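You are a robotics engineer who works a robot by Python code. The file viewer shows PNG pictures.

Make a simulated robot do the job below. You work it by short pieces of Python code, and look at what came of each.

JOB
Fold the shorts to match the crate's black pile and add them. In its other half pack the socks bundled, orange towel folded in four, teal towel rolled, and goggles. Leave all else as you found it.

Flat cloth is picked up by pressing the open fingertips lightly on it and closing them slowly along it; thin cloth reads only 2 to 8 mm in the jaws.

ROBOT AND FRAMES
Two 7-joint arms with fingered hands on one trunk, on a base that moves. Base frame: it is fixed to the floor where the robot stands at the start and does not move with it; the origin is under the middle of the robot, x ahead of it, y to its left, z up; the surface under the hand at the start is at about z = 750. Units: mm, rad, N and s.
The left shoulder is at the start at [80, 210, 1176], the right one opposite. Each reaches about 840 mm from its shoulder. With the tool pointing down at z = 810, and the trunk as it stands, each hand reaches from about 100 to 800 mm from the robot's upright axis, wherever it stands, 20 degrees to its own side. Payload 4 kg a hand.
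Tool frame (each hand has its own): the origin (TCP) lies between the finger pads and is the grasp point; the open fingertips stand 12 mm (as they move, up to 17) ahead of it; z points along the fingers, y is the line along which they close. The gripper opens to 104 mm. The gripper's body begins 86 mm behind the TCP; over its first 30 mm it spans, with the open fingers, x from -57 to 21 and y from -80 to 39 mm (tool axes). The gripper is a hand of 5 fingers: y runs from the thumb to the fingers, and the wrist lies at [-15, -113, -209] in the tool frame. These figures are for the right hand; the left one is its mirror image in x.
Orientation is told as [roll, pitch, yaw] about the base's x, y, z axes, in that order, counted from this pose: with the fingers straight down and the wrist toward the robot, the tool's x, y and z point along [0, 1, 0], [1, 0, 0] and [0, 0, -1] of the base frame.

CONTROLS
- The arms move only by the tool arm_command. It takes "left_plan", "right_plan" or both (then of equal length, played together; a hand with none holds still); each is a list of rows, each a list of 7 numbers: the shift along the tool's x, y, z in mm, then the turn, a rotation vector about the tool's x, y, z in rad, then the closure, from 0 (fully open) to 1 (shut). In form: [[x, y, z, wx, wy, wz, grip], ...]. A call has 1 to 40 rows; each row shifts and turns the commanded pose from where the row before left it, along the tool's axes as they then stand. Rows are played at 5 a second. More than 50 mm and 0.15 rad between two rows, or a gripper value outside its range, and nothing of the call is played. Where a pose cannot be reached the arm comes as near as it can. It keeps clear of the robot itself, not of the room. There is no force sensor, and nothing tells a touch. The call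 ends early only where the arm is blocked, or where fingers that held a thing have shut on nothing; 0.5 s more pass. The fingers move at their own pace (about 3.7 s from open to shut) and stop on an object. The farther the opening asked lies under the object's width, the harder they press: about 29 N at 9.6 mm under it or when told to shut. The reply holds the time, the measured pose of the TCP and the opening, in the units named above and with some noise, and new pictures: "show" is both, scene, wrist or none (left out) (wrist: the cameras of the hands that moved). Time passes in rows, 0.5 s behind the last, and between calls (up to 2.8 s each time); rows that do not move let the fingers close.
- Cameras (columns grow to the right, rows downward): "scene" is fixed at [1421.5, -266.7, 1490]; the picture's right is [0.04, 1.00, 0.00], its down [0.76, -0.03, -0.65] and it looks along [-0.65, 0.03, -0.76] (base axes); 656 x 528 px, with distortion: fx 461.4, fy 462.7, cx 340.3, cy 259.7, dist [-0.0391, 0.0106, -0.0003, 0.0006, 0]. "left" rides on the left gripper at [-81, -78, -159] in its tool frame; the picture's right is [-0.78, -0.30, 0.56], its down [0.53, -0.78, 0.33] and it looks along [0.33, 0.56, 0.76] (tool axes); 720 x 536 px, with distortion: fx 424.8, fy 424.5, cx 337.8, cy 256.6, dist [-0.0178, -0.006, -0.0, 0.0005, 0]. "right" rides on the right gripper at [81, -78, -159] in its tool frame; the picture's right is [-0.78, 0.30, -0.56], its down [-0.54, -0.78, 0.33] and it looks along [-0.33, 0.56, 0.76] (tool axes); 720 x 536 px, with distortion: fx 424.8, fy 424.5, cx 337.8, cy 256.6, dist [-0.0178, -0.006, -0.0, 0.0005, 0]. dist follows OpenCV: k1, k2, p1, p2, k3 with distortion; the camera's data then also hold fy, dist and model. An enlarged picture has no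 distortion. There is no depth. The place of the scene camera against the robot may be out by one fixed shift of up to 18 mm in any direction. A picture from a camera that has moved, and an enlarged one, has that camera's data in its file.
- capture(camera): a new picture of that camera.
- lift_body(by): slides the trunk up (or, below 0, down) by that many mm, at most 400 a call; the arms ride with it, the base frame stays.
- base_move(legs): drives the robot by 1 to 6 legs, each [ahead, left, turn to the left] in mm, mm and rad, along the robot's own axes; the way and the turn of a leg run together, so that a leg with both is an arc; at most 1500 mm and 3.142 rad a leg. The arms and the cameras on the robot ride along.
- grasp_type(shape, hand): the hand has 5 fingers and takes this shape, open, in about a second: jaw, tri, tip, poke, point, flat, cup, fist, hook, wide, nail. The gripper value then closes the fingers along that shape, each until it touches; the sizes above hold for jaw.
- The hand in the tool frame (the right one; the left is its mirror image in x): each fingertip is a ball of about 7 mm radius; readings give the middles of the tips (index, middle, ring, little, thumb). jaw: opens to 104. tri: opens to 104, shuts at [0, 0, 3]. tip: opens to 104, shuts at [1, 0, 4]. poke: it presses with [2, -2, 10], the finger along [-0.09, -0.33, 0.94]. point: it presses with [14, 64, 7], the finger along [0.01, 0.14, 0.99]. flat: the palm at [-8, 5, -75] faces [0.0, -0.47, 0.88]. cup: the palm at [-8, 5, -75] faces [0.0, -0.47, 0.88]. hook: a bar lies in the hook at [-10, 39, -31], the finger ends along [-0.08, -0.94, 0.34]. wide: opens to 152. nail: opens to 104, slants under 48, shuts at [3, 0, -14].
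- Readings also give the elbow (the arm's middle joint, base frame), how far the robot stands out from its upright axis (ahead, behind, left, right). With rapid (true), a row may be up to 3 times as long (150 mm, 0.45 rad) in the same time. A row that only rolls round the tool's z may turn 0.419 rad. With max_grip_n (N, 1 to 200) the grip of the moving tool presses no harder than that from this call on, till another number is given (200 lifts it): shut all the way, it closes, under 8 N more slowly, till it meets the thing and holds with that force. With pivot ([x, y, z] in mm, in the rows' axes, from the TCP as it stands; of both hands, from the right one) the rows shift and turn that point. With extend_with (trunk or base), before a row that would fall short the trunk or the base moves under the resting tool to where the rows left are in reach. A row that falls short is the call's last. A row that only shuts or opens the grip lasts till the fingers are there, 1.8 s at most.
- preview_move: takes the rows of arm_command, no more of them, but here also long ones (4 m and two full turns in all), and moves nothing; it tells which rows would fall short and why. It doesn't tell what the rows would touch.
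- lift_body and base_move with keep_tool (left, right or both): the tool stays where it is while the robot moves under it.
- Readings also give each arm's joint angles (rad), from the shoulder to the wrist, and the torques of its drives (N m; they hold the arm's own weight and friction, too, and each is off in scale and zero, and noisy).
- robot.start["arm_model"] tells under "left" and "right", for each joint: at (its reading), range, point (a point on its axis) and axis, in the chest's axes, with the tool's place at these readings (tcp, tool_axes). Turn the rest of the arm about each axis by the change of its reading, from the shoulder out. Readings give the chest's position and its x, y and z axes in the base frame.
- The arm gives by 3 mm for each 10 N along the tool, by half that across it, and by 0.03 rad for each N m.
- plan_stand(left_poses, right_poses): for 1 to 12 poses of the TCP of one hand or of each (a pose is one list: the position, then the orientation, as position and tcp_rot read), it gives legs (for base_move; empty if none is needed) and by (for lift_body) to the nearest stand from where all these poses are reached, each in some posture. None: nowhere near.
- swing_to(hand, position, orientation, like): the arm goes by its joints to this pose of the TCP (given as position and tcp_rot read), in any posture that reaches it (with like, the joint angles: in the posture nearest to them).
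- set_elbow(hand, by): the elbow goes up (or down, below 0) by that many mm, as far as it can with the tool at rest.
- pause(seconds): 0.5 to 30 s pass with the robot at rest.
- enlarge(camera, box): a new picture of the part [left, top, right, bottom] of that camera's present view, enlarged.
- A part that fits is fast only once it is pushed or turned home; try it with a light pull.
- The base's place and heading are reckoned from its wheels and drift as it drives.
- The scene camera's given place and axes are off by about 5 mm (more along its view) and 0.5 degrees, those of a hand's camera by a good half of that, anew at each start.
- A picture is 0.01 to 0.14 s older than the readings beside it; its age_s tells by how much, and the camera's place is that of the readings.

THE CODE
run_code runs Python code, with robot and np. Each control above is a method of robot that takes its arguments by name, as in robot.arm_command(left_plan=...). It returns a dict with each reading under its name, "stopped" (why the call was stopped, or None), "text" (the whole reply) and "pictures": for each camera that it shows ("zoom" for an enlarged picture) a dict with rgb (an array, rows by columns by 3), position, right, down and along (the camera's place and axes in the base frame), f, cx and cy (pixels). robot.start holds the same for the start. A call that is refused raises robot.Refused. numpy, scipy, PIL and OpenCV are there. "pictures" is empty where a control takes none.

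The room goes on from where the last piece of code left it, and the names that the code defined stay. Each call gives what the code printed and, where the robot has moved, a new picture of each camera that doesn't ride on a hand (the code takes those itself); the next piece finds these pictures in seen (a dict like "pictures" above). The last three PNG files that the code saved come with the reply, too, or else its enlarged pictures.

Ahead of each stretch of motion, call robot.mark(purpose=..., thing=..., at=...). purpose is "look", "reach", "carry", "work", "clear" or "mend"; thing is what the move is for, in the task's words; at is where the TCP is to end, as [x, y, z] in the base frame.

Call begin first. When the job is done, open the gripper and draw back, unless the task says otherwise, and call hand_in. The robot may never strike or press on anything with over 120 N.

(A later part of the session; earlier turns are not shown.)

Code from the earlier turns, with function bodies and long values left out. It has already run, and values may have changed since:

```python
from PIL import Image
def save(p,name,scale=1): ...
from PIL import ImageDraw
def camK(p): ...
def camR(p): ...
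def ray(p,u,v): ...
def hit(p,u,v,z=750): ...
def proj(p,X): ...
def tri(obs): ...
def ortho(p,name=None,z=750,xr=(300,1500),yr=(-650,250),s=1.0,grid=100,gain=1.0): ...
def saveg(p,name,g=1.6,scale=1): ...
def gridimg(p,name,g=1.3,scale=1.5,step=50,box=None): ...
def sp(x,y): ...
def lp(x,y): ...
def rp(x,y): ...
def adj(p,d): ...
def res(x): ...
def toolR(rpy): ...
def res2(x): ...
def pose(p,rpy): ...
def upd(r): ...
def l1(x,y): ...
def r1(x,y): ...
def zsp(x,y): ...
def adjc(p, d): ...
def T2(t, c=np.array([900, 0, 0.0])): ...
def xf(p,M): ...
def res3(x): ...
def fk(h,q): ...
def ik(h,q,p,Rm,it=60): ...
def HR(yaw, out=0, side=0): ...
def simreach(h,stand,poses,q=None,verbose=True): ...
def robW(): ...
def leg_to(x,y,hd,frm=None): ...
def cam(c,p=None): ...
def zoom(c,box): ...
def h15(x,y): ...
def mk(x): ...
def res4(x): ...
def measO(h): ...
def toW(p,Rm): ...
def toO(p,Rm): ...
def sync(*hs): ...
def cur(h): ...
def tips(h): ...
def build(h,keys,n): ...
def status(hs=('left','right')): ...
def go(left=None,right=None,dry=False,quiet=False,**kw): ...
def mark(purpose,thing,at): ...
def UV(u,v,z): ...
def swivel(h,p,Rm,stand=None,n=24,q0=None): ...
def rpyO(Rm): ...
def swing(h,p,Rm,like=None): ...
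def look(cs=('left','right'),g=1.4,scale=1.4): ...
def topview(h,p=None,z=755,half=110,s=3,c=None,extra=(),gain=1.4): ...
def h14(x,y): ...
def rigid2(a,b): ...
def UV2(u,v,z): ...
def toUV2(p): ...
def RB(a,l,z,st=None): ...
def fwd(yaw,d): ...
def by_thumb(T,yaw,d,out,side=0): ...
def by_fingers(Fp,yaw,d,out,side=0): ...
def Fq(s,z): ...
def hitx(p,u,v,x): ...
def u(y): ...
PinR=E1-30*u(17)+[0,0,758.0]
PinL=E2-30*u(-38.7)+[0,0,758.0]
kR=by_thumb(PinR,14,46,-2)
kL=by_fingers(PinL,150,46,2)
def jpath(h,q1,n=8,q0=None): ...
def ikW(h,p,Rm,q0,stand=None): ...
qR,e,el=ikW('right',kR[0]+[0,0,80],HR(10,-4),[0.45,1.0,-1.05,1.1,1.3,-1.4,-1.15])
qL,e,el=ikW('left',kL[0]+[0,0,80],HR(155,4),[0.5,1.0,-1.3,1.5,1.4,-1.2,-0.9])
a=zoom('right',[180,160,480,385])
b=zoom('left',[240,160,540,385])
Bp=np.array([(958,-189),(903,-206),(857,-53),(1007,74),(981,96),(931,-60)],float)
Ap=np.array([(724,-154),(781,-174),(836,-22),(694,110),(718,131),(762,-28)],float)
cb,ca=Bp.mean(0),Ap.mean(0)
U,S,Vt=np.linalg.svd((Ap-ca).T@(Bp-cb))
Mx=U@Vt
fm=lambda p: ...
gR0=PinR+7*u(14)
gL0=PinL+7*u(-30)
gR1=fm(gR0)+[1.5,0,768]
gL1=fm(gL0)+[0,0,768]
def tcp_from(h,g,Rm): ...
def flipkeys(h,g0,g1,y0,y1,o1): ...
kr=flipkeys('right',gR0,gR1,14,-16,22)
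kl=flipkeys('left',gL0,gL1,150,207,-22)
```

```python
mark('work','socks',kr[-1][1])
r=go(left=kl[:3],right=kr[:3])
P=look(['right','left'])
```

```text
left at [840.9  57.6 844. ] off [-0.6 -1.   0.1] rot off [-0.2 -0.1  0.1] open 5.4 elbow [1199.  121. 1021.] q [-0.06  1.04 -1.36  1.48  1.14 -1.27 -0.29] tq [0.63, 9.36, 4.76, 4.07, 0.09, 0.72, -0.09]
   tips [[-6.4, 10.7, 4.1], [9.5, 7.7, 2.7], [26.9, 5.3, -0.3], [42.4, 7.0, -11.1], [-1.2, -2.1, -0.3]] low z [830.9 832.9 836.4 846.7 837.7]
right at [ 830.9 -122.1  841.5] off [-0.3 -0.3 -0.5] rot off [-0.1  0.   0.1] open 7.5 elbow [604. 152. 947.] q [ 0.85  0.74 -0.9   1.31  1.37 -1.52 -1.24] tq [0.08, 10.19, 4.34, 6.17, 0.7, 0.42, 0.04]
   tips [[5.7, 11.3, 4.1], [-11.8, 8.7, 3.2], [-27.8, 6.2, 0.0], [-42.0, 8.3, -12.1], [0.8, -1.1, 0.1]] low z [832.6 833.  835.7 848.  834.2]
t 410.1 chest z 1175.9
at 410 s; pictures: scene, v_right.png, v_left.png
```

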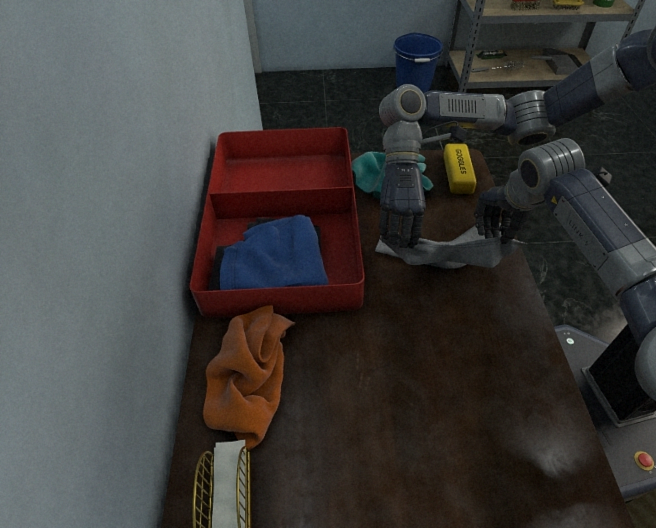

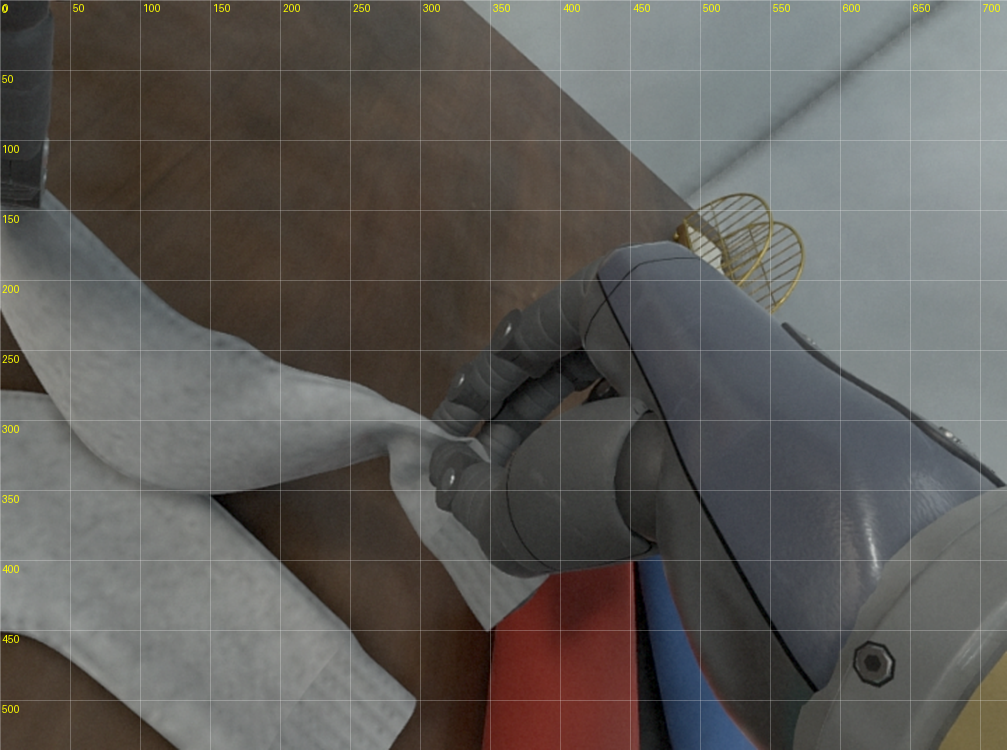

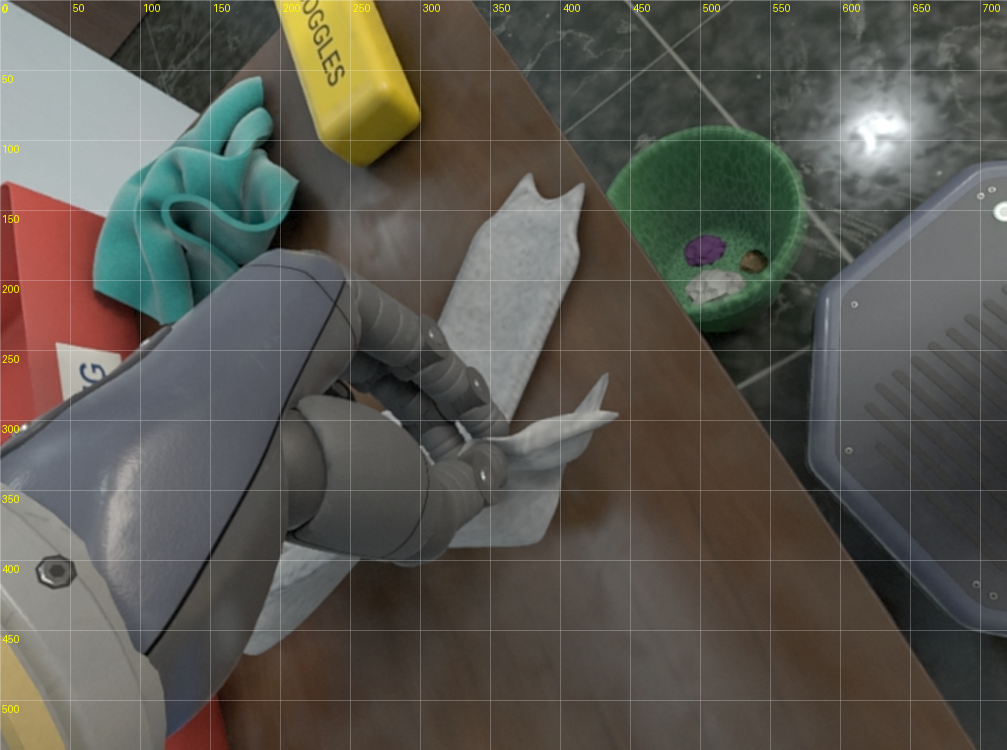

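```python
zs=zoom('scene',[360,190,540,310]); saveg(zs,'z1.png',1.3,1.7)
a=P['right']
# cuff corner and heel
print(hit(a,190/1.4,492/1.4,756))
print(zs['rgb'].shape)
```

```text
[823.19613599 -60.24599176 756.        ]
(527, 656, 3)
at 410 s; pictures: z1.png
```

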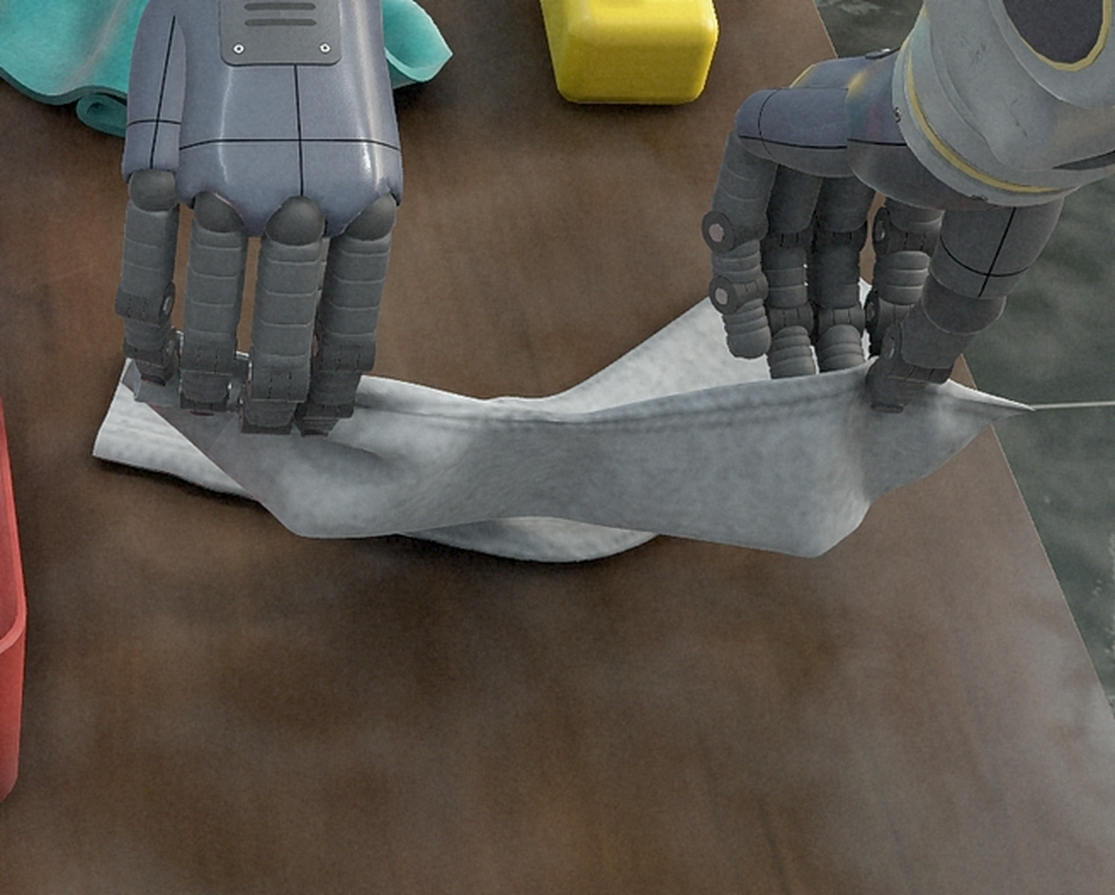

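```python
def fk2(h,row,s,z,o,dx=0,dy=0):
    g0,g1,y0,y1=(gR0,gR1,14,-16) if h=='right' else (gL0,gL1,150,207)
    g=g0+(g1-g0)*s+[dx,dy,0]; g[2]=z; Rm=HR(y0+(y1-y0)*s,o if h=='right' else -o)
    return (row,tcp_from(h,g,Rm),Rm,1)
kr=[fk2('right',6,0.58,826,32,dy=8)]; kl=[fk2('left',6,0.58,826,32,dy=10)]
go(left=kl,right=kr,dry=True)
r=go(left=kl,right=kr)
zs=zoom('scene',[360,190,540,310]); saveg(zs,'z1.png',1.3,1.7)
P=look(['right','left'])
```

```text
left max step 3.3 rot 0.061
right max step 3.4 rot 0.061
every row is in reach
left fingertips at the last pose, as now bent (base frame): [[848.0, 78.0, 820.0], [851.0, 63.0, 823.0], [854.0, 46.0, 827.0], [847.0, 30.0, 836.0], [857.0, 74.0, 830.0]]
right fingertips at the last pose, as now bent (base frame): [[867.0, -103.0, 827.0], [864.0, -120.0, 826.0], [859.0, -137.0, 827.0], [854.0, -151.0, 839.0], [854.0, -108.0, 824.0]]
left model: max err 0.0 lowest elbow [1188.  115. 1028.] last elbow [1117.   99. 1057.] q [-0.38  1.17 -1.41  1.21  1.16 -1.49 -0.16]
right model: max err 0.0 lowest elbow [620. 185. 922.] last elbow [620. 185. 922.] q [ 0.91  0.6  -0.79  1.12  1.62 -1.55 -1.56]
left at [833.3  69.3 829.7] off [-0.1 -0.5  0.2] rot off [ 0.1 -0.1  0.2] open 5.4 elbow [1117.  100. 1055.] q [-0.37  1.17 -1.39  1.22  1.14 -1.5  -0.15] tq [0.7, 11.39, 4.66, 3.11, -0.14, 0.24, -0.09]
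   tips [[-6.4, 10.7, 4.1], [9.5, 7.7, 2.7], [26.9, 5.3, -0.3], [42.4, 7.0, -11.1], [-1.2, -2.1, -0.3]] low z [813.6 816.3 820.1 828.3 824.1]
right at [ 825.8 -112.9  823.7] off [-0.8 -0.2 -0.5] rot off [0.  0.  0.2] open 7.5 elbow [621. 186. 920.] q [ 0.91  0.6  -0.77  1.13  1.61 -1.56 -1.55] tq [0.35, 9.76, 3.07, 7.41, 0.89, 0.04, 0.04]
   tips [[5.7, 11.3, 4.1], [-11.8, 8.7, 3.2], [-27.8, 6.2, 0.0], [-42.0, 8.3, -12.1], [0.8, -1.1, 0.1]] low z [819.2 818.6 820.  831.4 816. ]
t 412.2 chest z 1175.9
at 412 s; pictures: scene, z1.png, v_right.png, v_left.png
```

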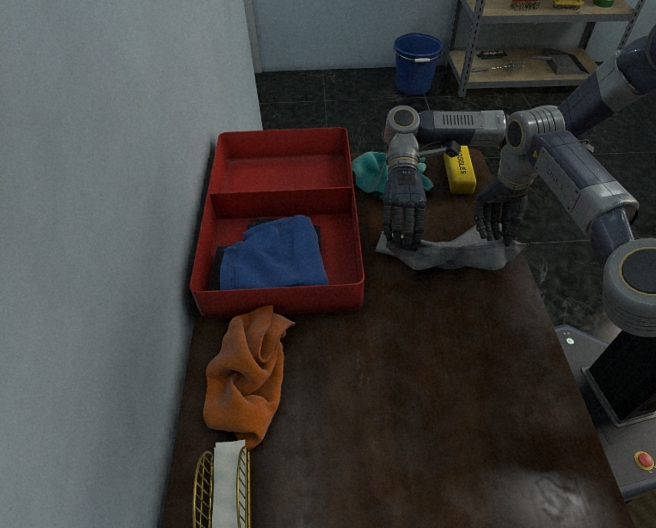

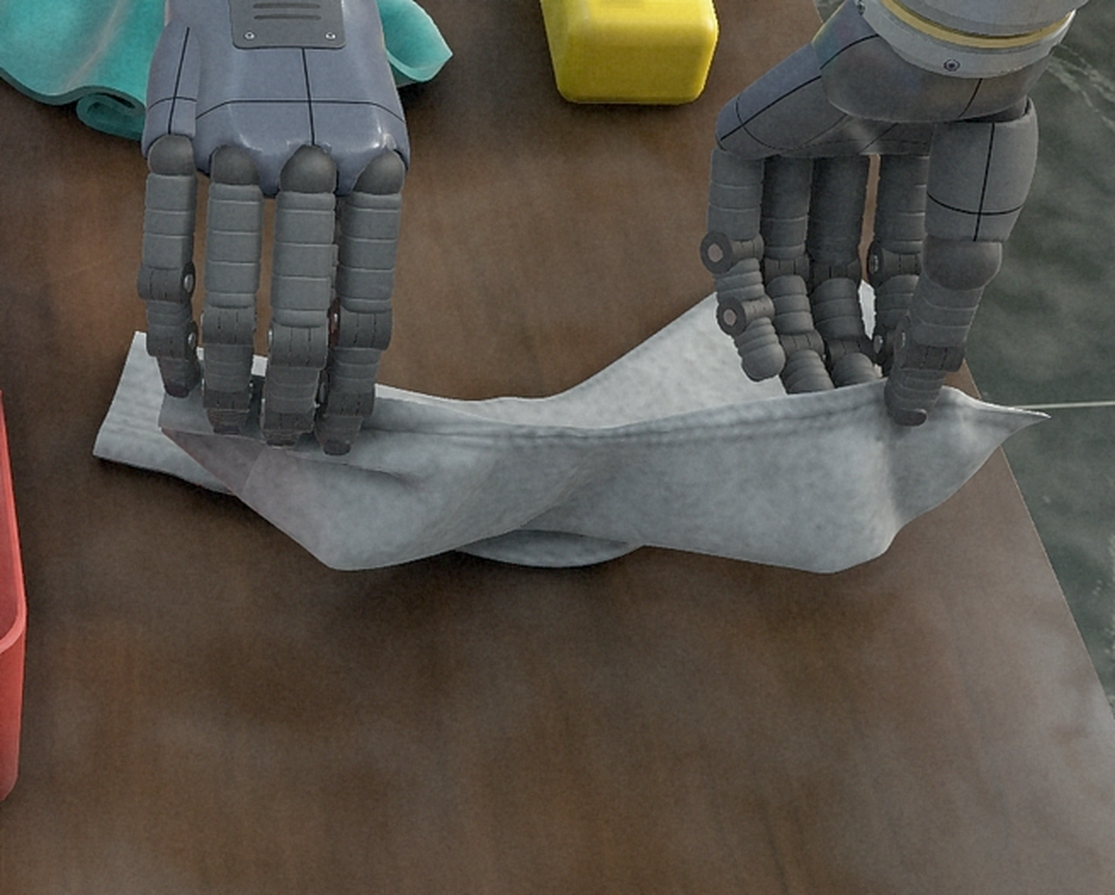

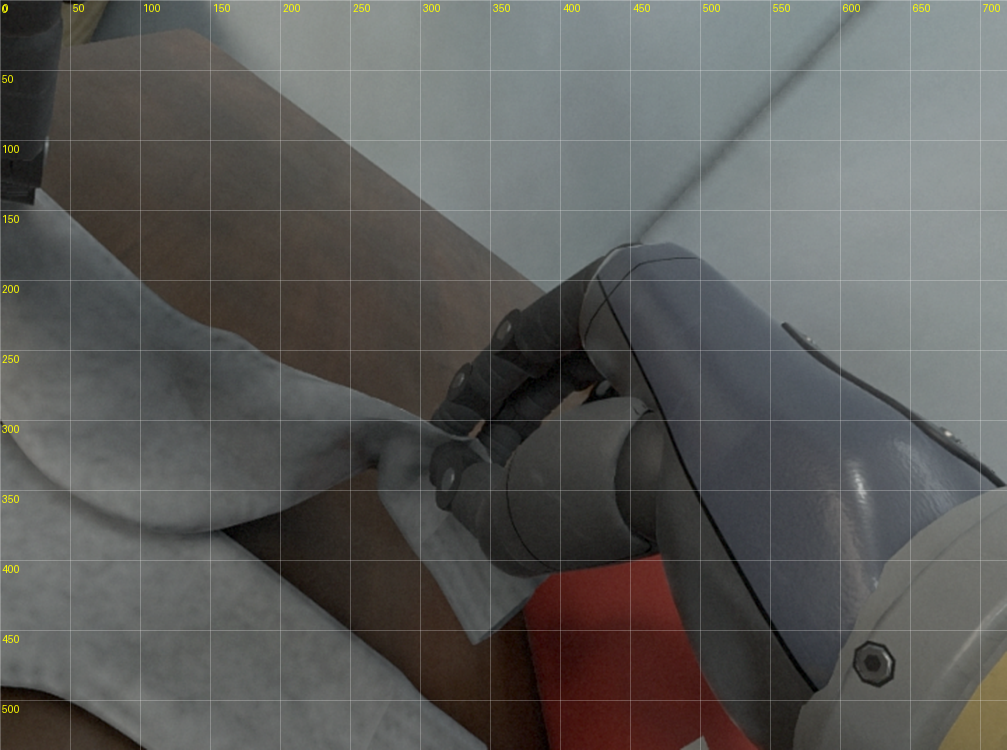

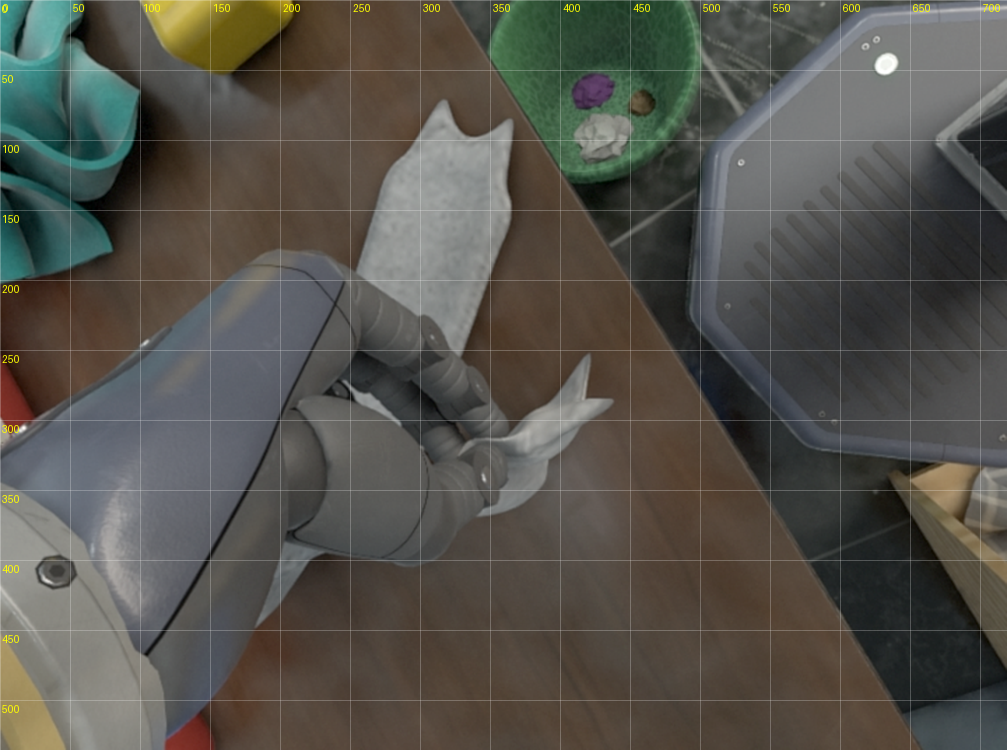

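```python
kr=[fk2('right',6,0.58,836,32,dx=50,dy=10),fk2('right',9,0.58,820,32,dx=46,dy=10),fk2('right',16,0.62,816,32,dx=-8,dy=9)]
kl=[fk2('left',6,0.58,836,32,dx=50,dy=12),fk2('left',9,0.58,820,32,dx=46,dy=12),fk2('left',16,0.62,816,32,dx=-8,dy=11)]
r=go(left=kl,right=kr)
zs=zoom('scene',[360,190,540,310]); saveg(zs,'z1.png',1.3,1.7)
P=look(['right','left'])
```

```text
left at [815.4  71.7 819. ] off [-0.5 -0.5 -0.5] rot off [ 0.  -0.  -0.2] open 5.4 elbow [1100.  102. 1055.] q [-0.44  1.17 -1.4   1.15  1.15 -1.46 -0.12] tq [0.86, 11.76, 4.48, 3.1, -0.15, 0.27, -0.01]
   tips [[-6.4, 10.7, 4.1], [9.5, 7.7, 2.7], [26.9, 5.3, -0.3], [42.4, 7.0, -11.1], [-1.2, -2.1, -0.3]] low z [802.8 805.6 809.4 817.7 813.4]
right at [ 811.6 -110.   813.6] off [-0.4  0.3 -0.6] rot off [ 0.1 -0.1  0.2] open 7.5 elbow [620. 192. 917.] q [ 0.94  0.58 -0.77  1.11  1.6  -1.57 -1.58] tq [0.11, 9.69, 3.06, 7.6, 0.92, 0.02, 0.03]
   tips [[5.7, 11.3, 4.1], [-11.8, 8.7, 3.2], [-27.8, 6.2, 0.0], [-42.0, 8.3, -12.1], [0.8, -1.1, 0.1]] low z [809.1 808.5 809.8 821.2 805.9]
t 416.0 chest z 1175.5
at 417 s; pictures: scene, z1.png, v_right.png, v_left.png
```

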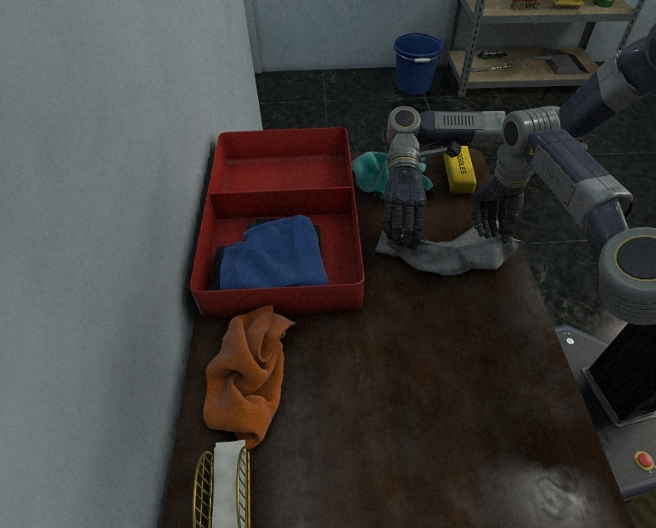

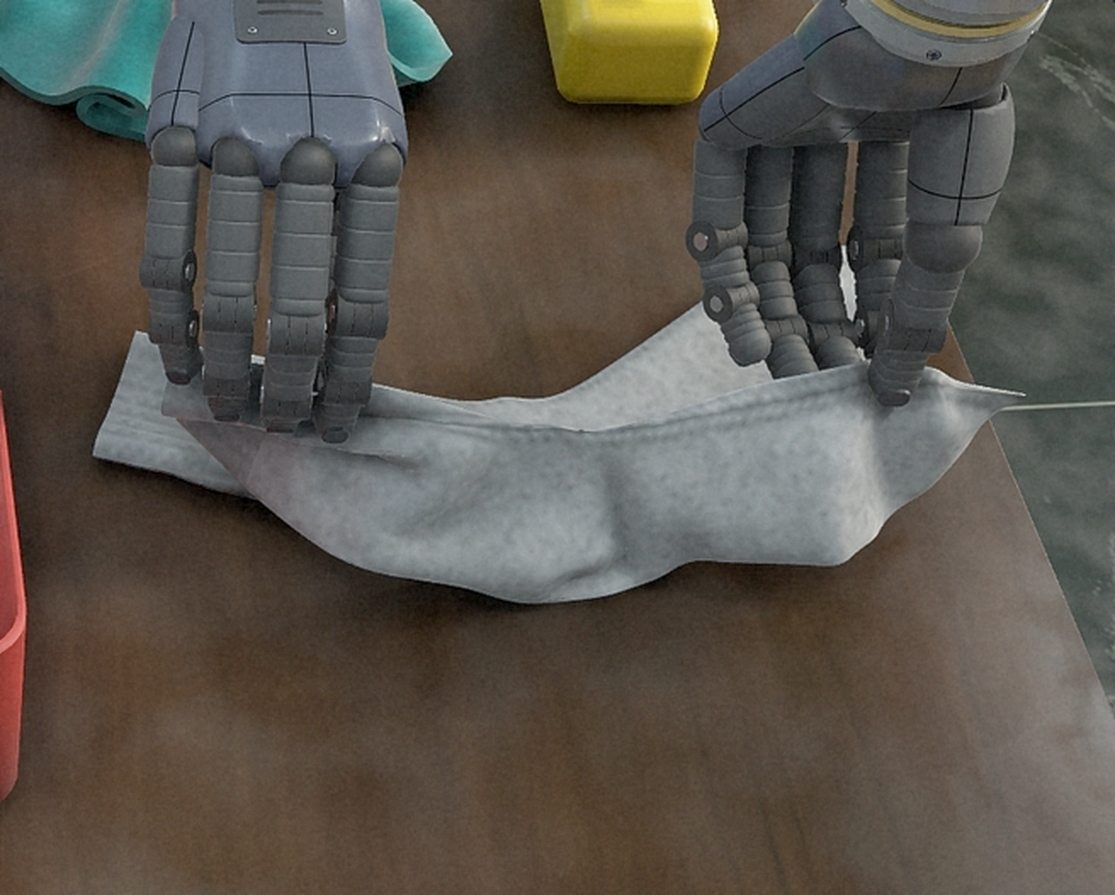

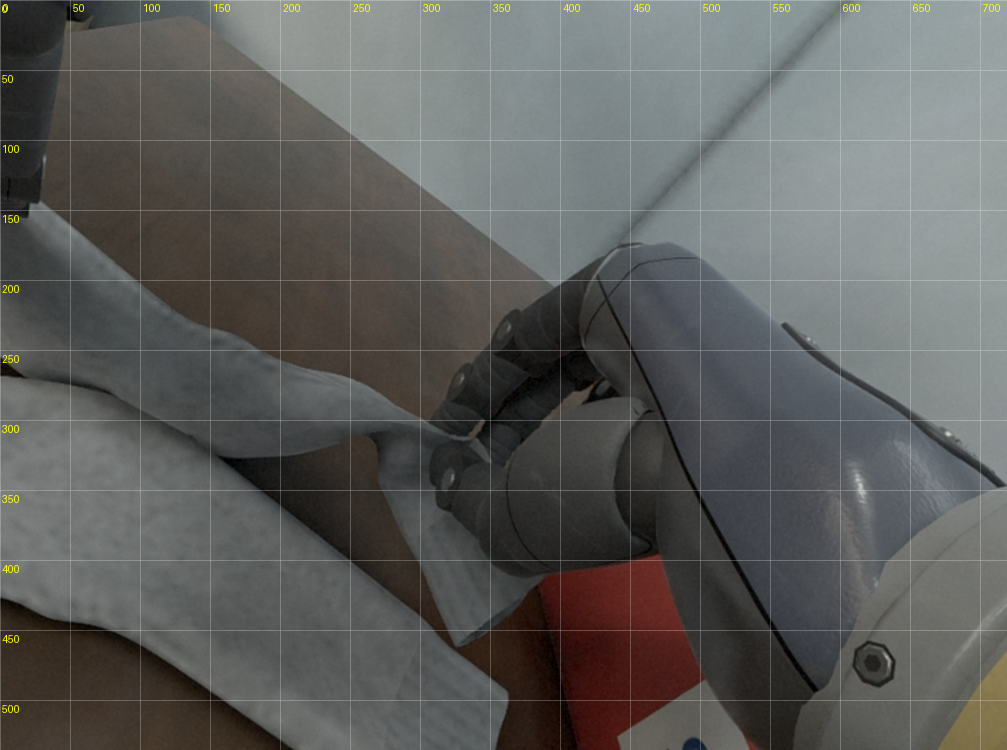

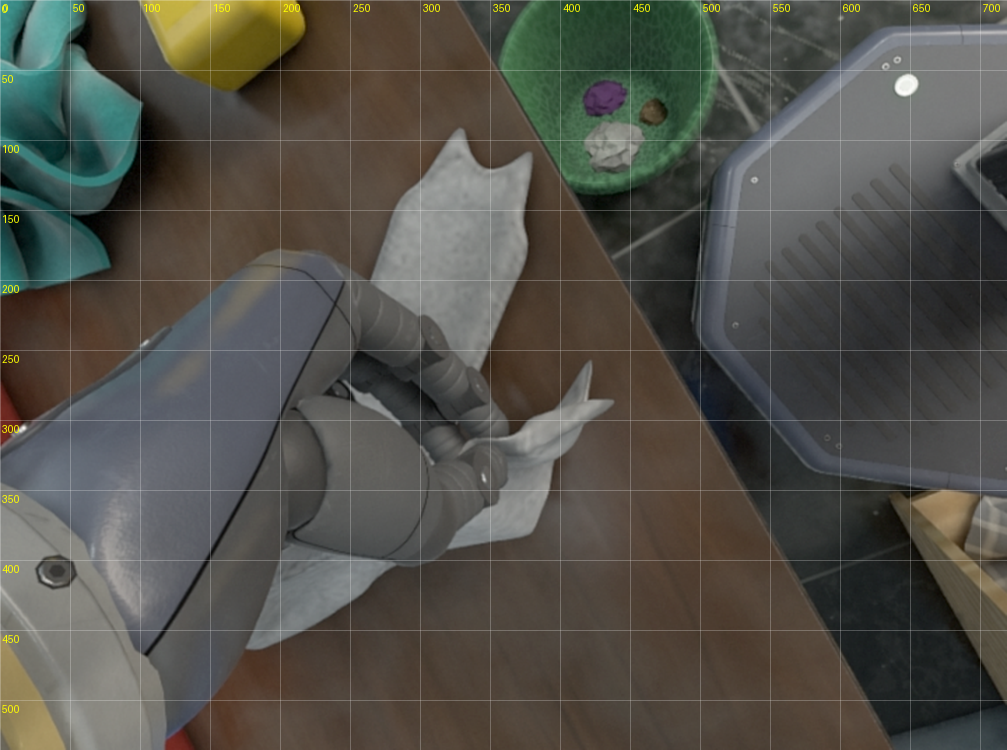

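```python
kr=[fk2('right',4,0.72,796,32,dx=-8,dy=6),fk2('right',9,0.92,786,30,dx=-8,dy=1),fk2('right',13,1.0,771,28,dx=-8,dy=0)]
kl=[fk2('left',4,0.72,800,32,dx=-4,dy=7),fk2('left',9,0.92,788,30,dx=-4,dy=2),fk2('left',13,1.0,775,26,dx=-3,dy=0)]
go(left=kl,right=kr,dry=True)
r=go(left=kl,right=kr)
zs=zoom('scene',[360,180,540,300]); saveg(zs,'z1.png',1.3,1.7)
P=look(['right','left'])
```

```text
left max step 11.4 rot 0.040
right max step 7.6 rot 0.022
every row is in reach
left fingertips at the last pose, as now bent (base frame): [[743.0, 77.0, 770.0], [752.0, 64.0, 772.0], [762.0, 50.0, 776.0], [763.0, 34.0, 786.0], [754.0, 78.0, 779.0]]
right fingertips at the last pose, as now bent (base frame): [[792.0, -102.0, 772.0], [784.0, -117.0, 771.0], [776.0, -133.0, 772.0], [769.0, -145.0, 784.0], [778.0, -103.0, 769.0]]
left model: max err 0.2 lowest elbow [1040.  125. 1046.] last elbow [1040.  125. 1046.] q [-0.67  1.13 -1.35  0.85  1.06 -1.25  0.23]
right model: max err 0.2 lowest elbow [624. 227. 905.] last elbow [624. 227. 905.] q [ 1.11  0.49 -0.76  1.11  1.47 -1.51 -1.63]
left at [729.9  75.2 778.1] off [-0.4 -0.8  0. ] rot off [-0.  -0.2 -0.1] open 5.3 elbow [1040.  125. 1046.] q [-0.67  1.14 -1.36  0.86  1.06 -1.26  0.23] tq [0.29, 13.36, 3.81, 2.81, -0.06, 0.31, -0.02]
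   tips [[-6.4, 10.7, 4.1], [9.5, 7.7, 2.7], [26.9, 5.3, -0.3], [42.4, 7.0, -11.1], [-1.2, -2.1, -0.3]] low z [762.7 765.3 769.1 778.  772.3]
right at [ 749.9 -105.8  769.1] off [-0.1  0.1 -0.4] rot off [-0.2 -0.1  0.3] open 7.5 elbow [624. 229. 905.] q [ 1.12  0.49 -0.77  1.13  1.48 -1.52 -1.63] tq [0.59, 8.7, 2.71, 7.1, 0.89, -0.16, -0.01]
   tips [[5.7, 11.3, 4.1], [-11.8, 8.7, 3.2], [-27.8, 6.2, 0.0], [-42.0, 8.3, -12.1], [0.8, -1.1, 0.1]] low z [763.8 763.4 765.1 776.8 761.5]
t 419.6 chest z 1175.5
at 420 s; pictures: scene, z1.png, v_right.png, v_left.png
```

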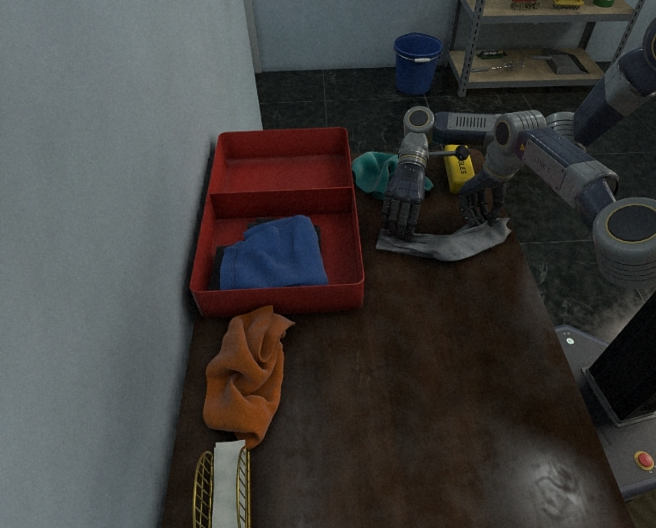

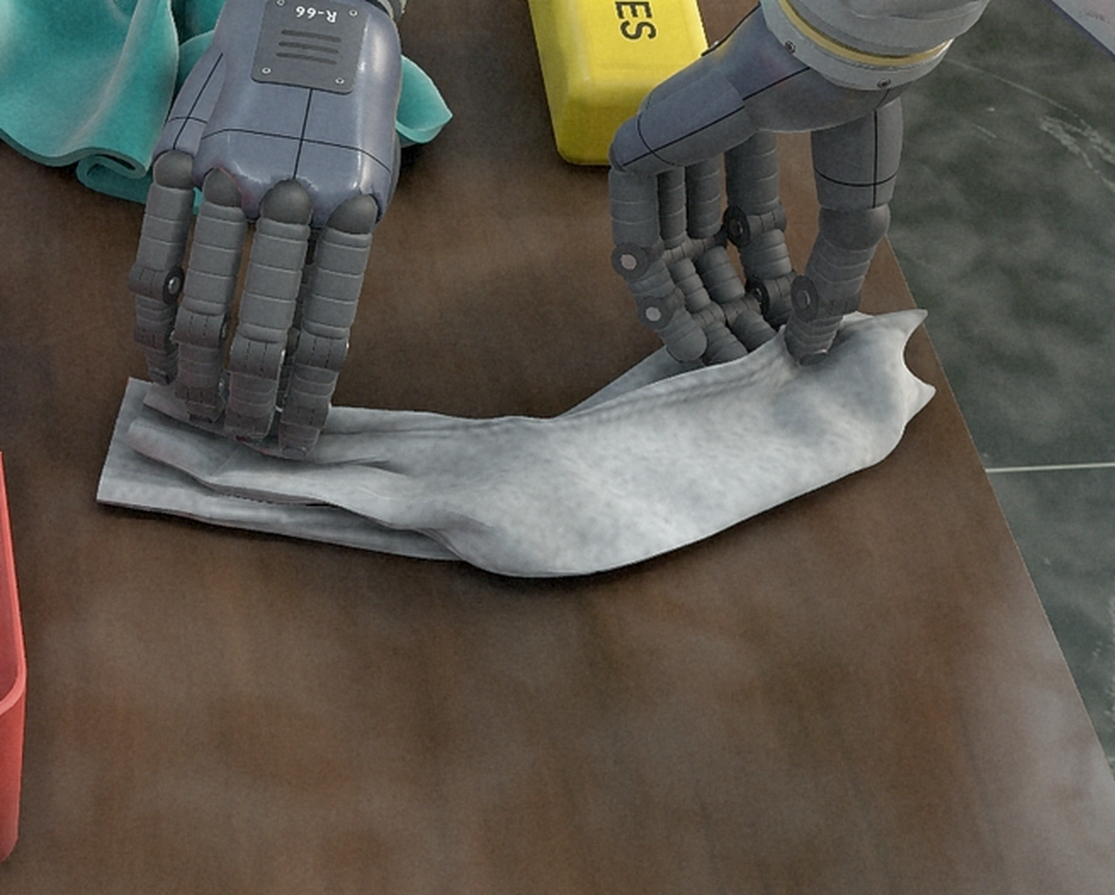

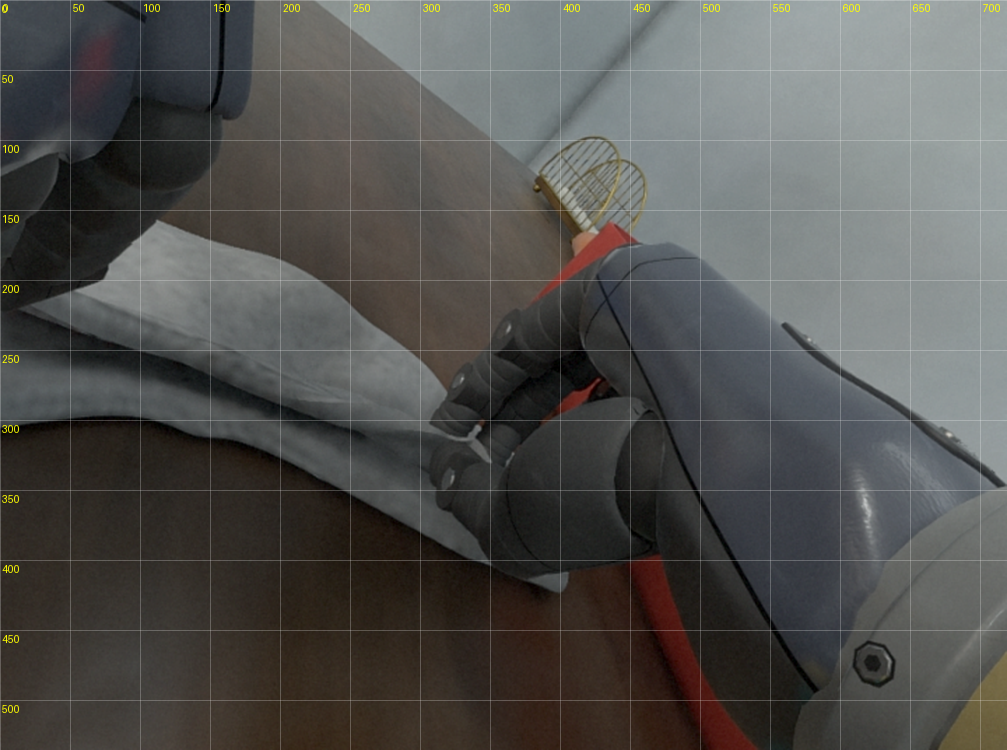

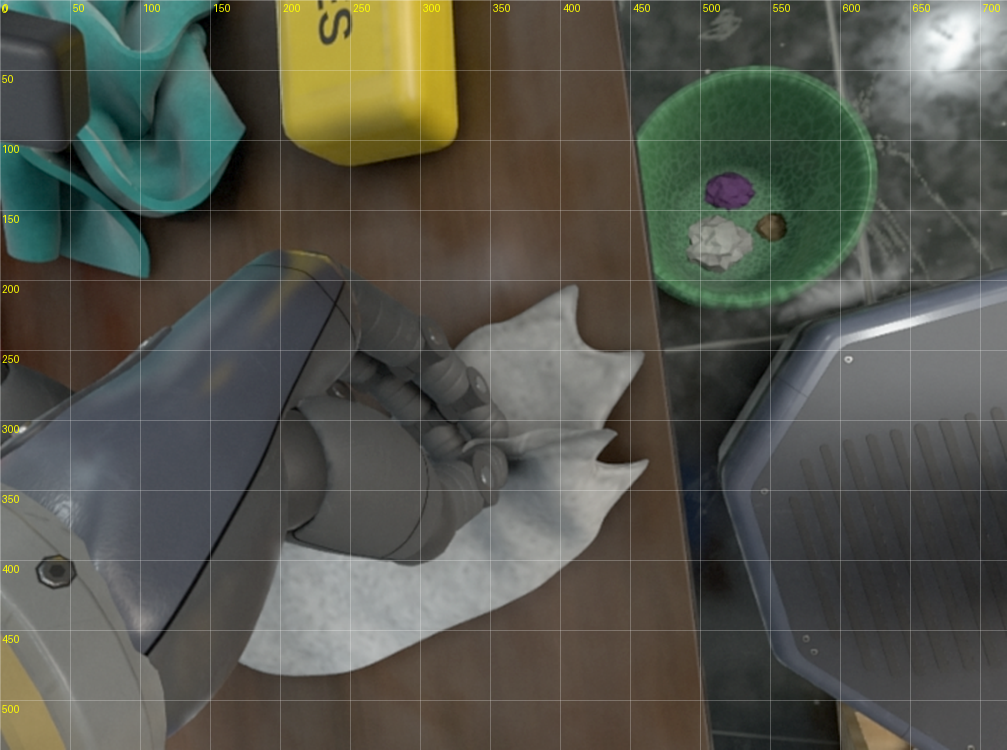

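```python
a=P['left']
for uv,zz in [((575,287),752),((642,352),752),((648,460),757)]: print(hit(a,uv[0]/1.4,uv[1]/1.4,zz).round())
print(tri([(a,648/1.4,460/1.4),(zs,935/1.7,390/1.7)]),tri([(a,617/1.4,433/1.4),(zs,927/1.7,311/1.7)]))
I=ortho(zs,z=757,xr=(660,900),yr=(-200,160),s=3,grid=20,gain=1.3); Dd=ImageDraw.Draw(I)
Aout=[(724,-154),(781,-174),(830,-45),(836,-20),(828,0),(750,110),(718,131),(694,110),(703,75),(760,-5),(762,-45),(724,-154)]
Dd.line([((160-y)*3,(900-x)*3) for x,y in Aout],fill='red'); I.save('o1.png')
I=ortho(a,z=757,xr=(660,900),yr=(-200,160),s=3,grid=20,gain=1.3); Dd=ImageDraw.Draw(I)
Dd.line([((160-y)*3,(900-x)*3) for x,y in Aout],fill='red'); I.save('o2.png')
```

```text
[673. 108. 752.]
[698. 128. 752.]
[734. 127. 757.]
(array([735.36052493, 127.76249749, 753.50691318]), [np.float64(1.4551943066838005), np.float64(1.4551943066838153)]) (array([721.56635202, 122.09386092, 779.13425792]), [np.float64(1.0375561579482453), np.float64(1.0375561579483232)])
at 420 s; pictures: o1.png, o2.png
```

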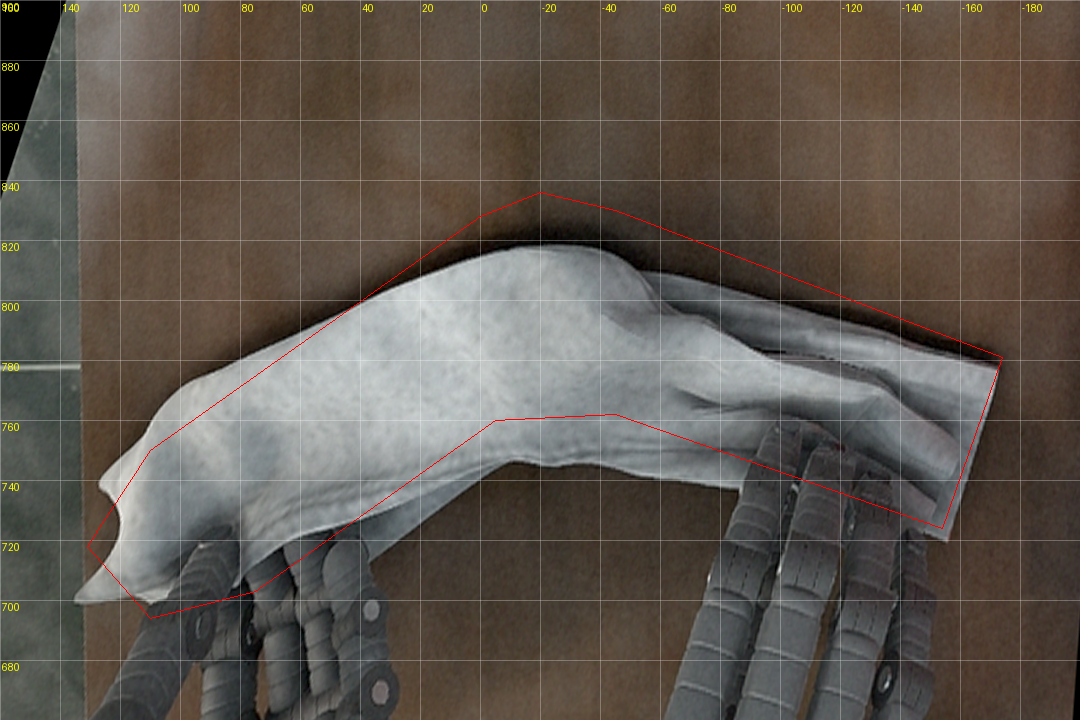

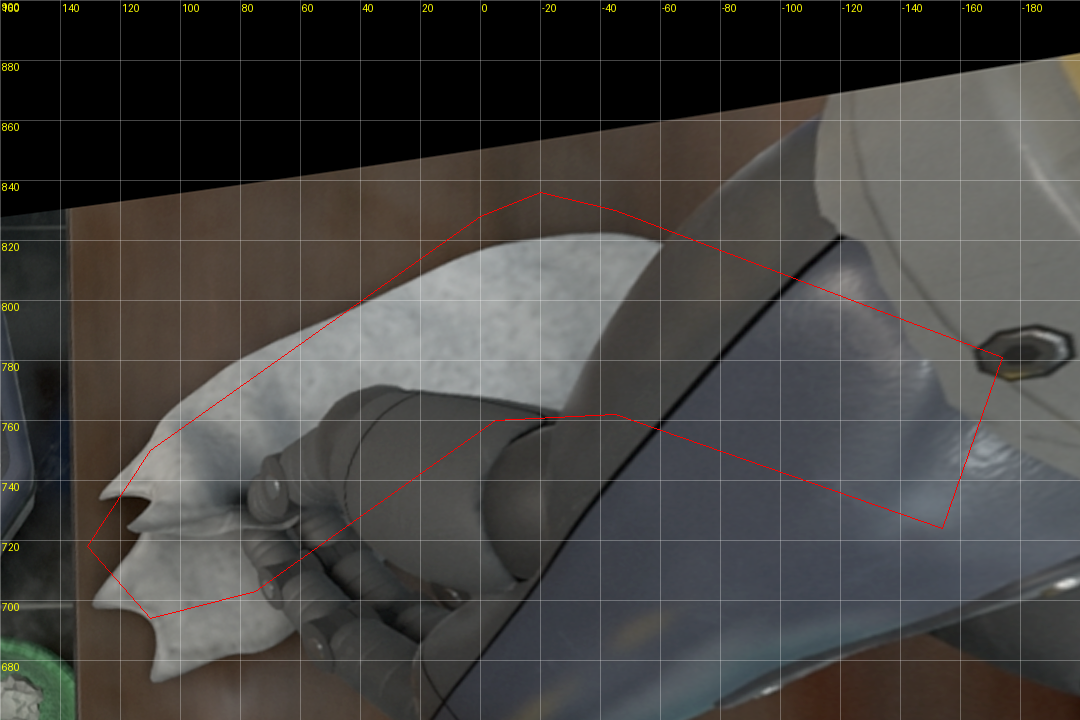

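```python
for uv in [(285,128),(350,165),(455,140)]: print([hit(a,uv[0]/1.4,uv[1]/1.4,zz).round() for zz in (750,795)])
for uv in [(560,160),(690,160),(545,75),(700,70)]: print([hit(zs,uv[0]/1.7,uv[1]/1.7,zz).round() for zz in (752,795)])
```

```text
[array([588.,  -8., 750.]), array([610.,  26., 795.])]
[array([610.,  22., 750.]), array([628.,  49., 795.])]
[array([611.,  69., 750.]), array([629.,  86., 795.])]
[array([607.,  22., 752.]), array([655.,   4., 795.])]
[array([610.,  71., 752.]), array([658.,  51., 795.])]
[array([557.,  26., 752.]), array([608.,   8., 795.])]
[array([557.,  87., 752.]), array([608.,  66., 795.])]
at 420 s; pictures: none, as the robot has not moved
```

```python
F=tips('right')[:2].mean(0); print(F)
mark('clear','socks',[715,-125,850])
k1=by_fingers(F+[-3,0,-3],-14,44,12)
kr=[(5,*k1),(12,[715,-125,850],HR(8,14),0.62)]
Rm=HR(220,-10)
kl=[(5,None,None,1),(10,[722,72,812],HR(213,-18),1),(15,[697,66,800],Rm,1),(19,[696,65,776],Rm,1)]
go(left=kl,right=kr,dry=True)
r=go(left=kl,right=kr)
zs=zoom('scene',[360,180,540,300]); saveg(zs,'z1.png',1.3,1.7)
P=look(['right','left'])
```

```text
[ 759.25984182 -111.54850378  770.61490237]
left max step 10.3 rot 0.037
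right max step 18.4 rot 0.056
every row is in reach
left fingertips at the last pose, as now bent (base frame): [[707.0, 62.0, 770.0], [720.0, 52.0, 772.0], [733.0, 40.0, 775.0], [740.0, 27.0, 787.0], [719.0, 66.0, 776.0]]
right fingertips at the last pose, as now bent (base frame): [[755.0, -117.0, 849.0], [755.0, -134.0, 849.0], [754.0, -151.0, 851.0], [756.0, -165.0, 863.0], [742.0, -124.0, 850.0]]
left model: max err 0.3 lowest elbow [1062.  126. 1028.] last elbow [1062.  126. 1028.] q [-0.6   1.06 -1.4   1.04  0.77 -1.06  0.65]
right model: max err 0.0 lowest elbow [619. 226. 907.] last elbow [572. 135. 981.] q [ 0.92  0.91 -0.82  0.96  1.51 -1.81 -1.64]
left at [695.3  64.4 775.7] off [-0.7 -0.6 -0.3] rot off [0.1 0.  0.2] open 5.3 elbow [1063.  126. 1027.] q [-0.6   1.06 -1.4   1.04  0.77 -1.06  0.66] tq [0.56, 12.87, 4.66, 3.72, -0.47, 0.53, -0.02]
   tips [[-6.4, 10.7, 4.1], [9.5, 7.7, 2.7], [26.9, 5.3, -0.3], [42.4, 7.0, -11.1], [-1.2, -2.1, -0.3]] low z [762.8 764.7 768.  778.3 769.4]
right at [ 714.4 -124.8  849.9] off [-0.6  0.2 -0.1] rot off [ 0.3  0.1 -0.1] open 38.3 elbow [573. 137. 979.] q [ 0.92  0.9  -0.81  0.98  1.5  -1.81 -1.62] tq [0.37, 11.8, 4.09, 6.2, 0.76, -0.07, 0.02]
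   tips [[5.2, 26.8, 4.2], [-11.1, 27.0, 3.7], [-27.9, 26.9, 0.3], [-42.8, 29.3, -11.8], [0.6, -26.8, 2.9]] low z [845.3 845.8 848.9 861.2 833.6]
t 424.2 chest z 1175.8
at 424 s; pictures: scene, z1.png, v_right.png, v_left.png
```

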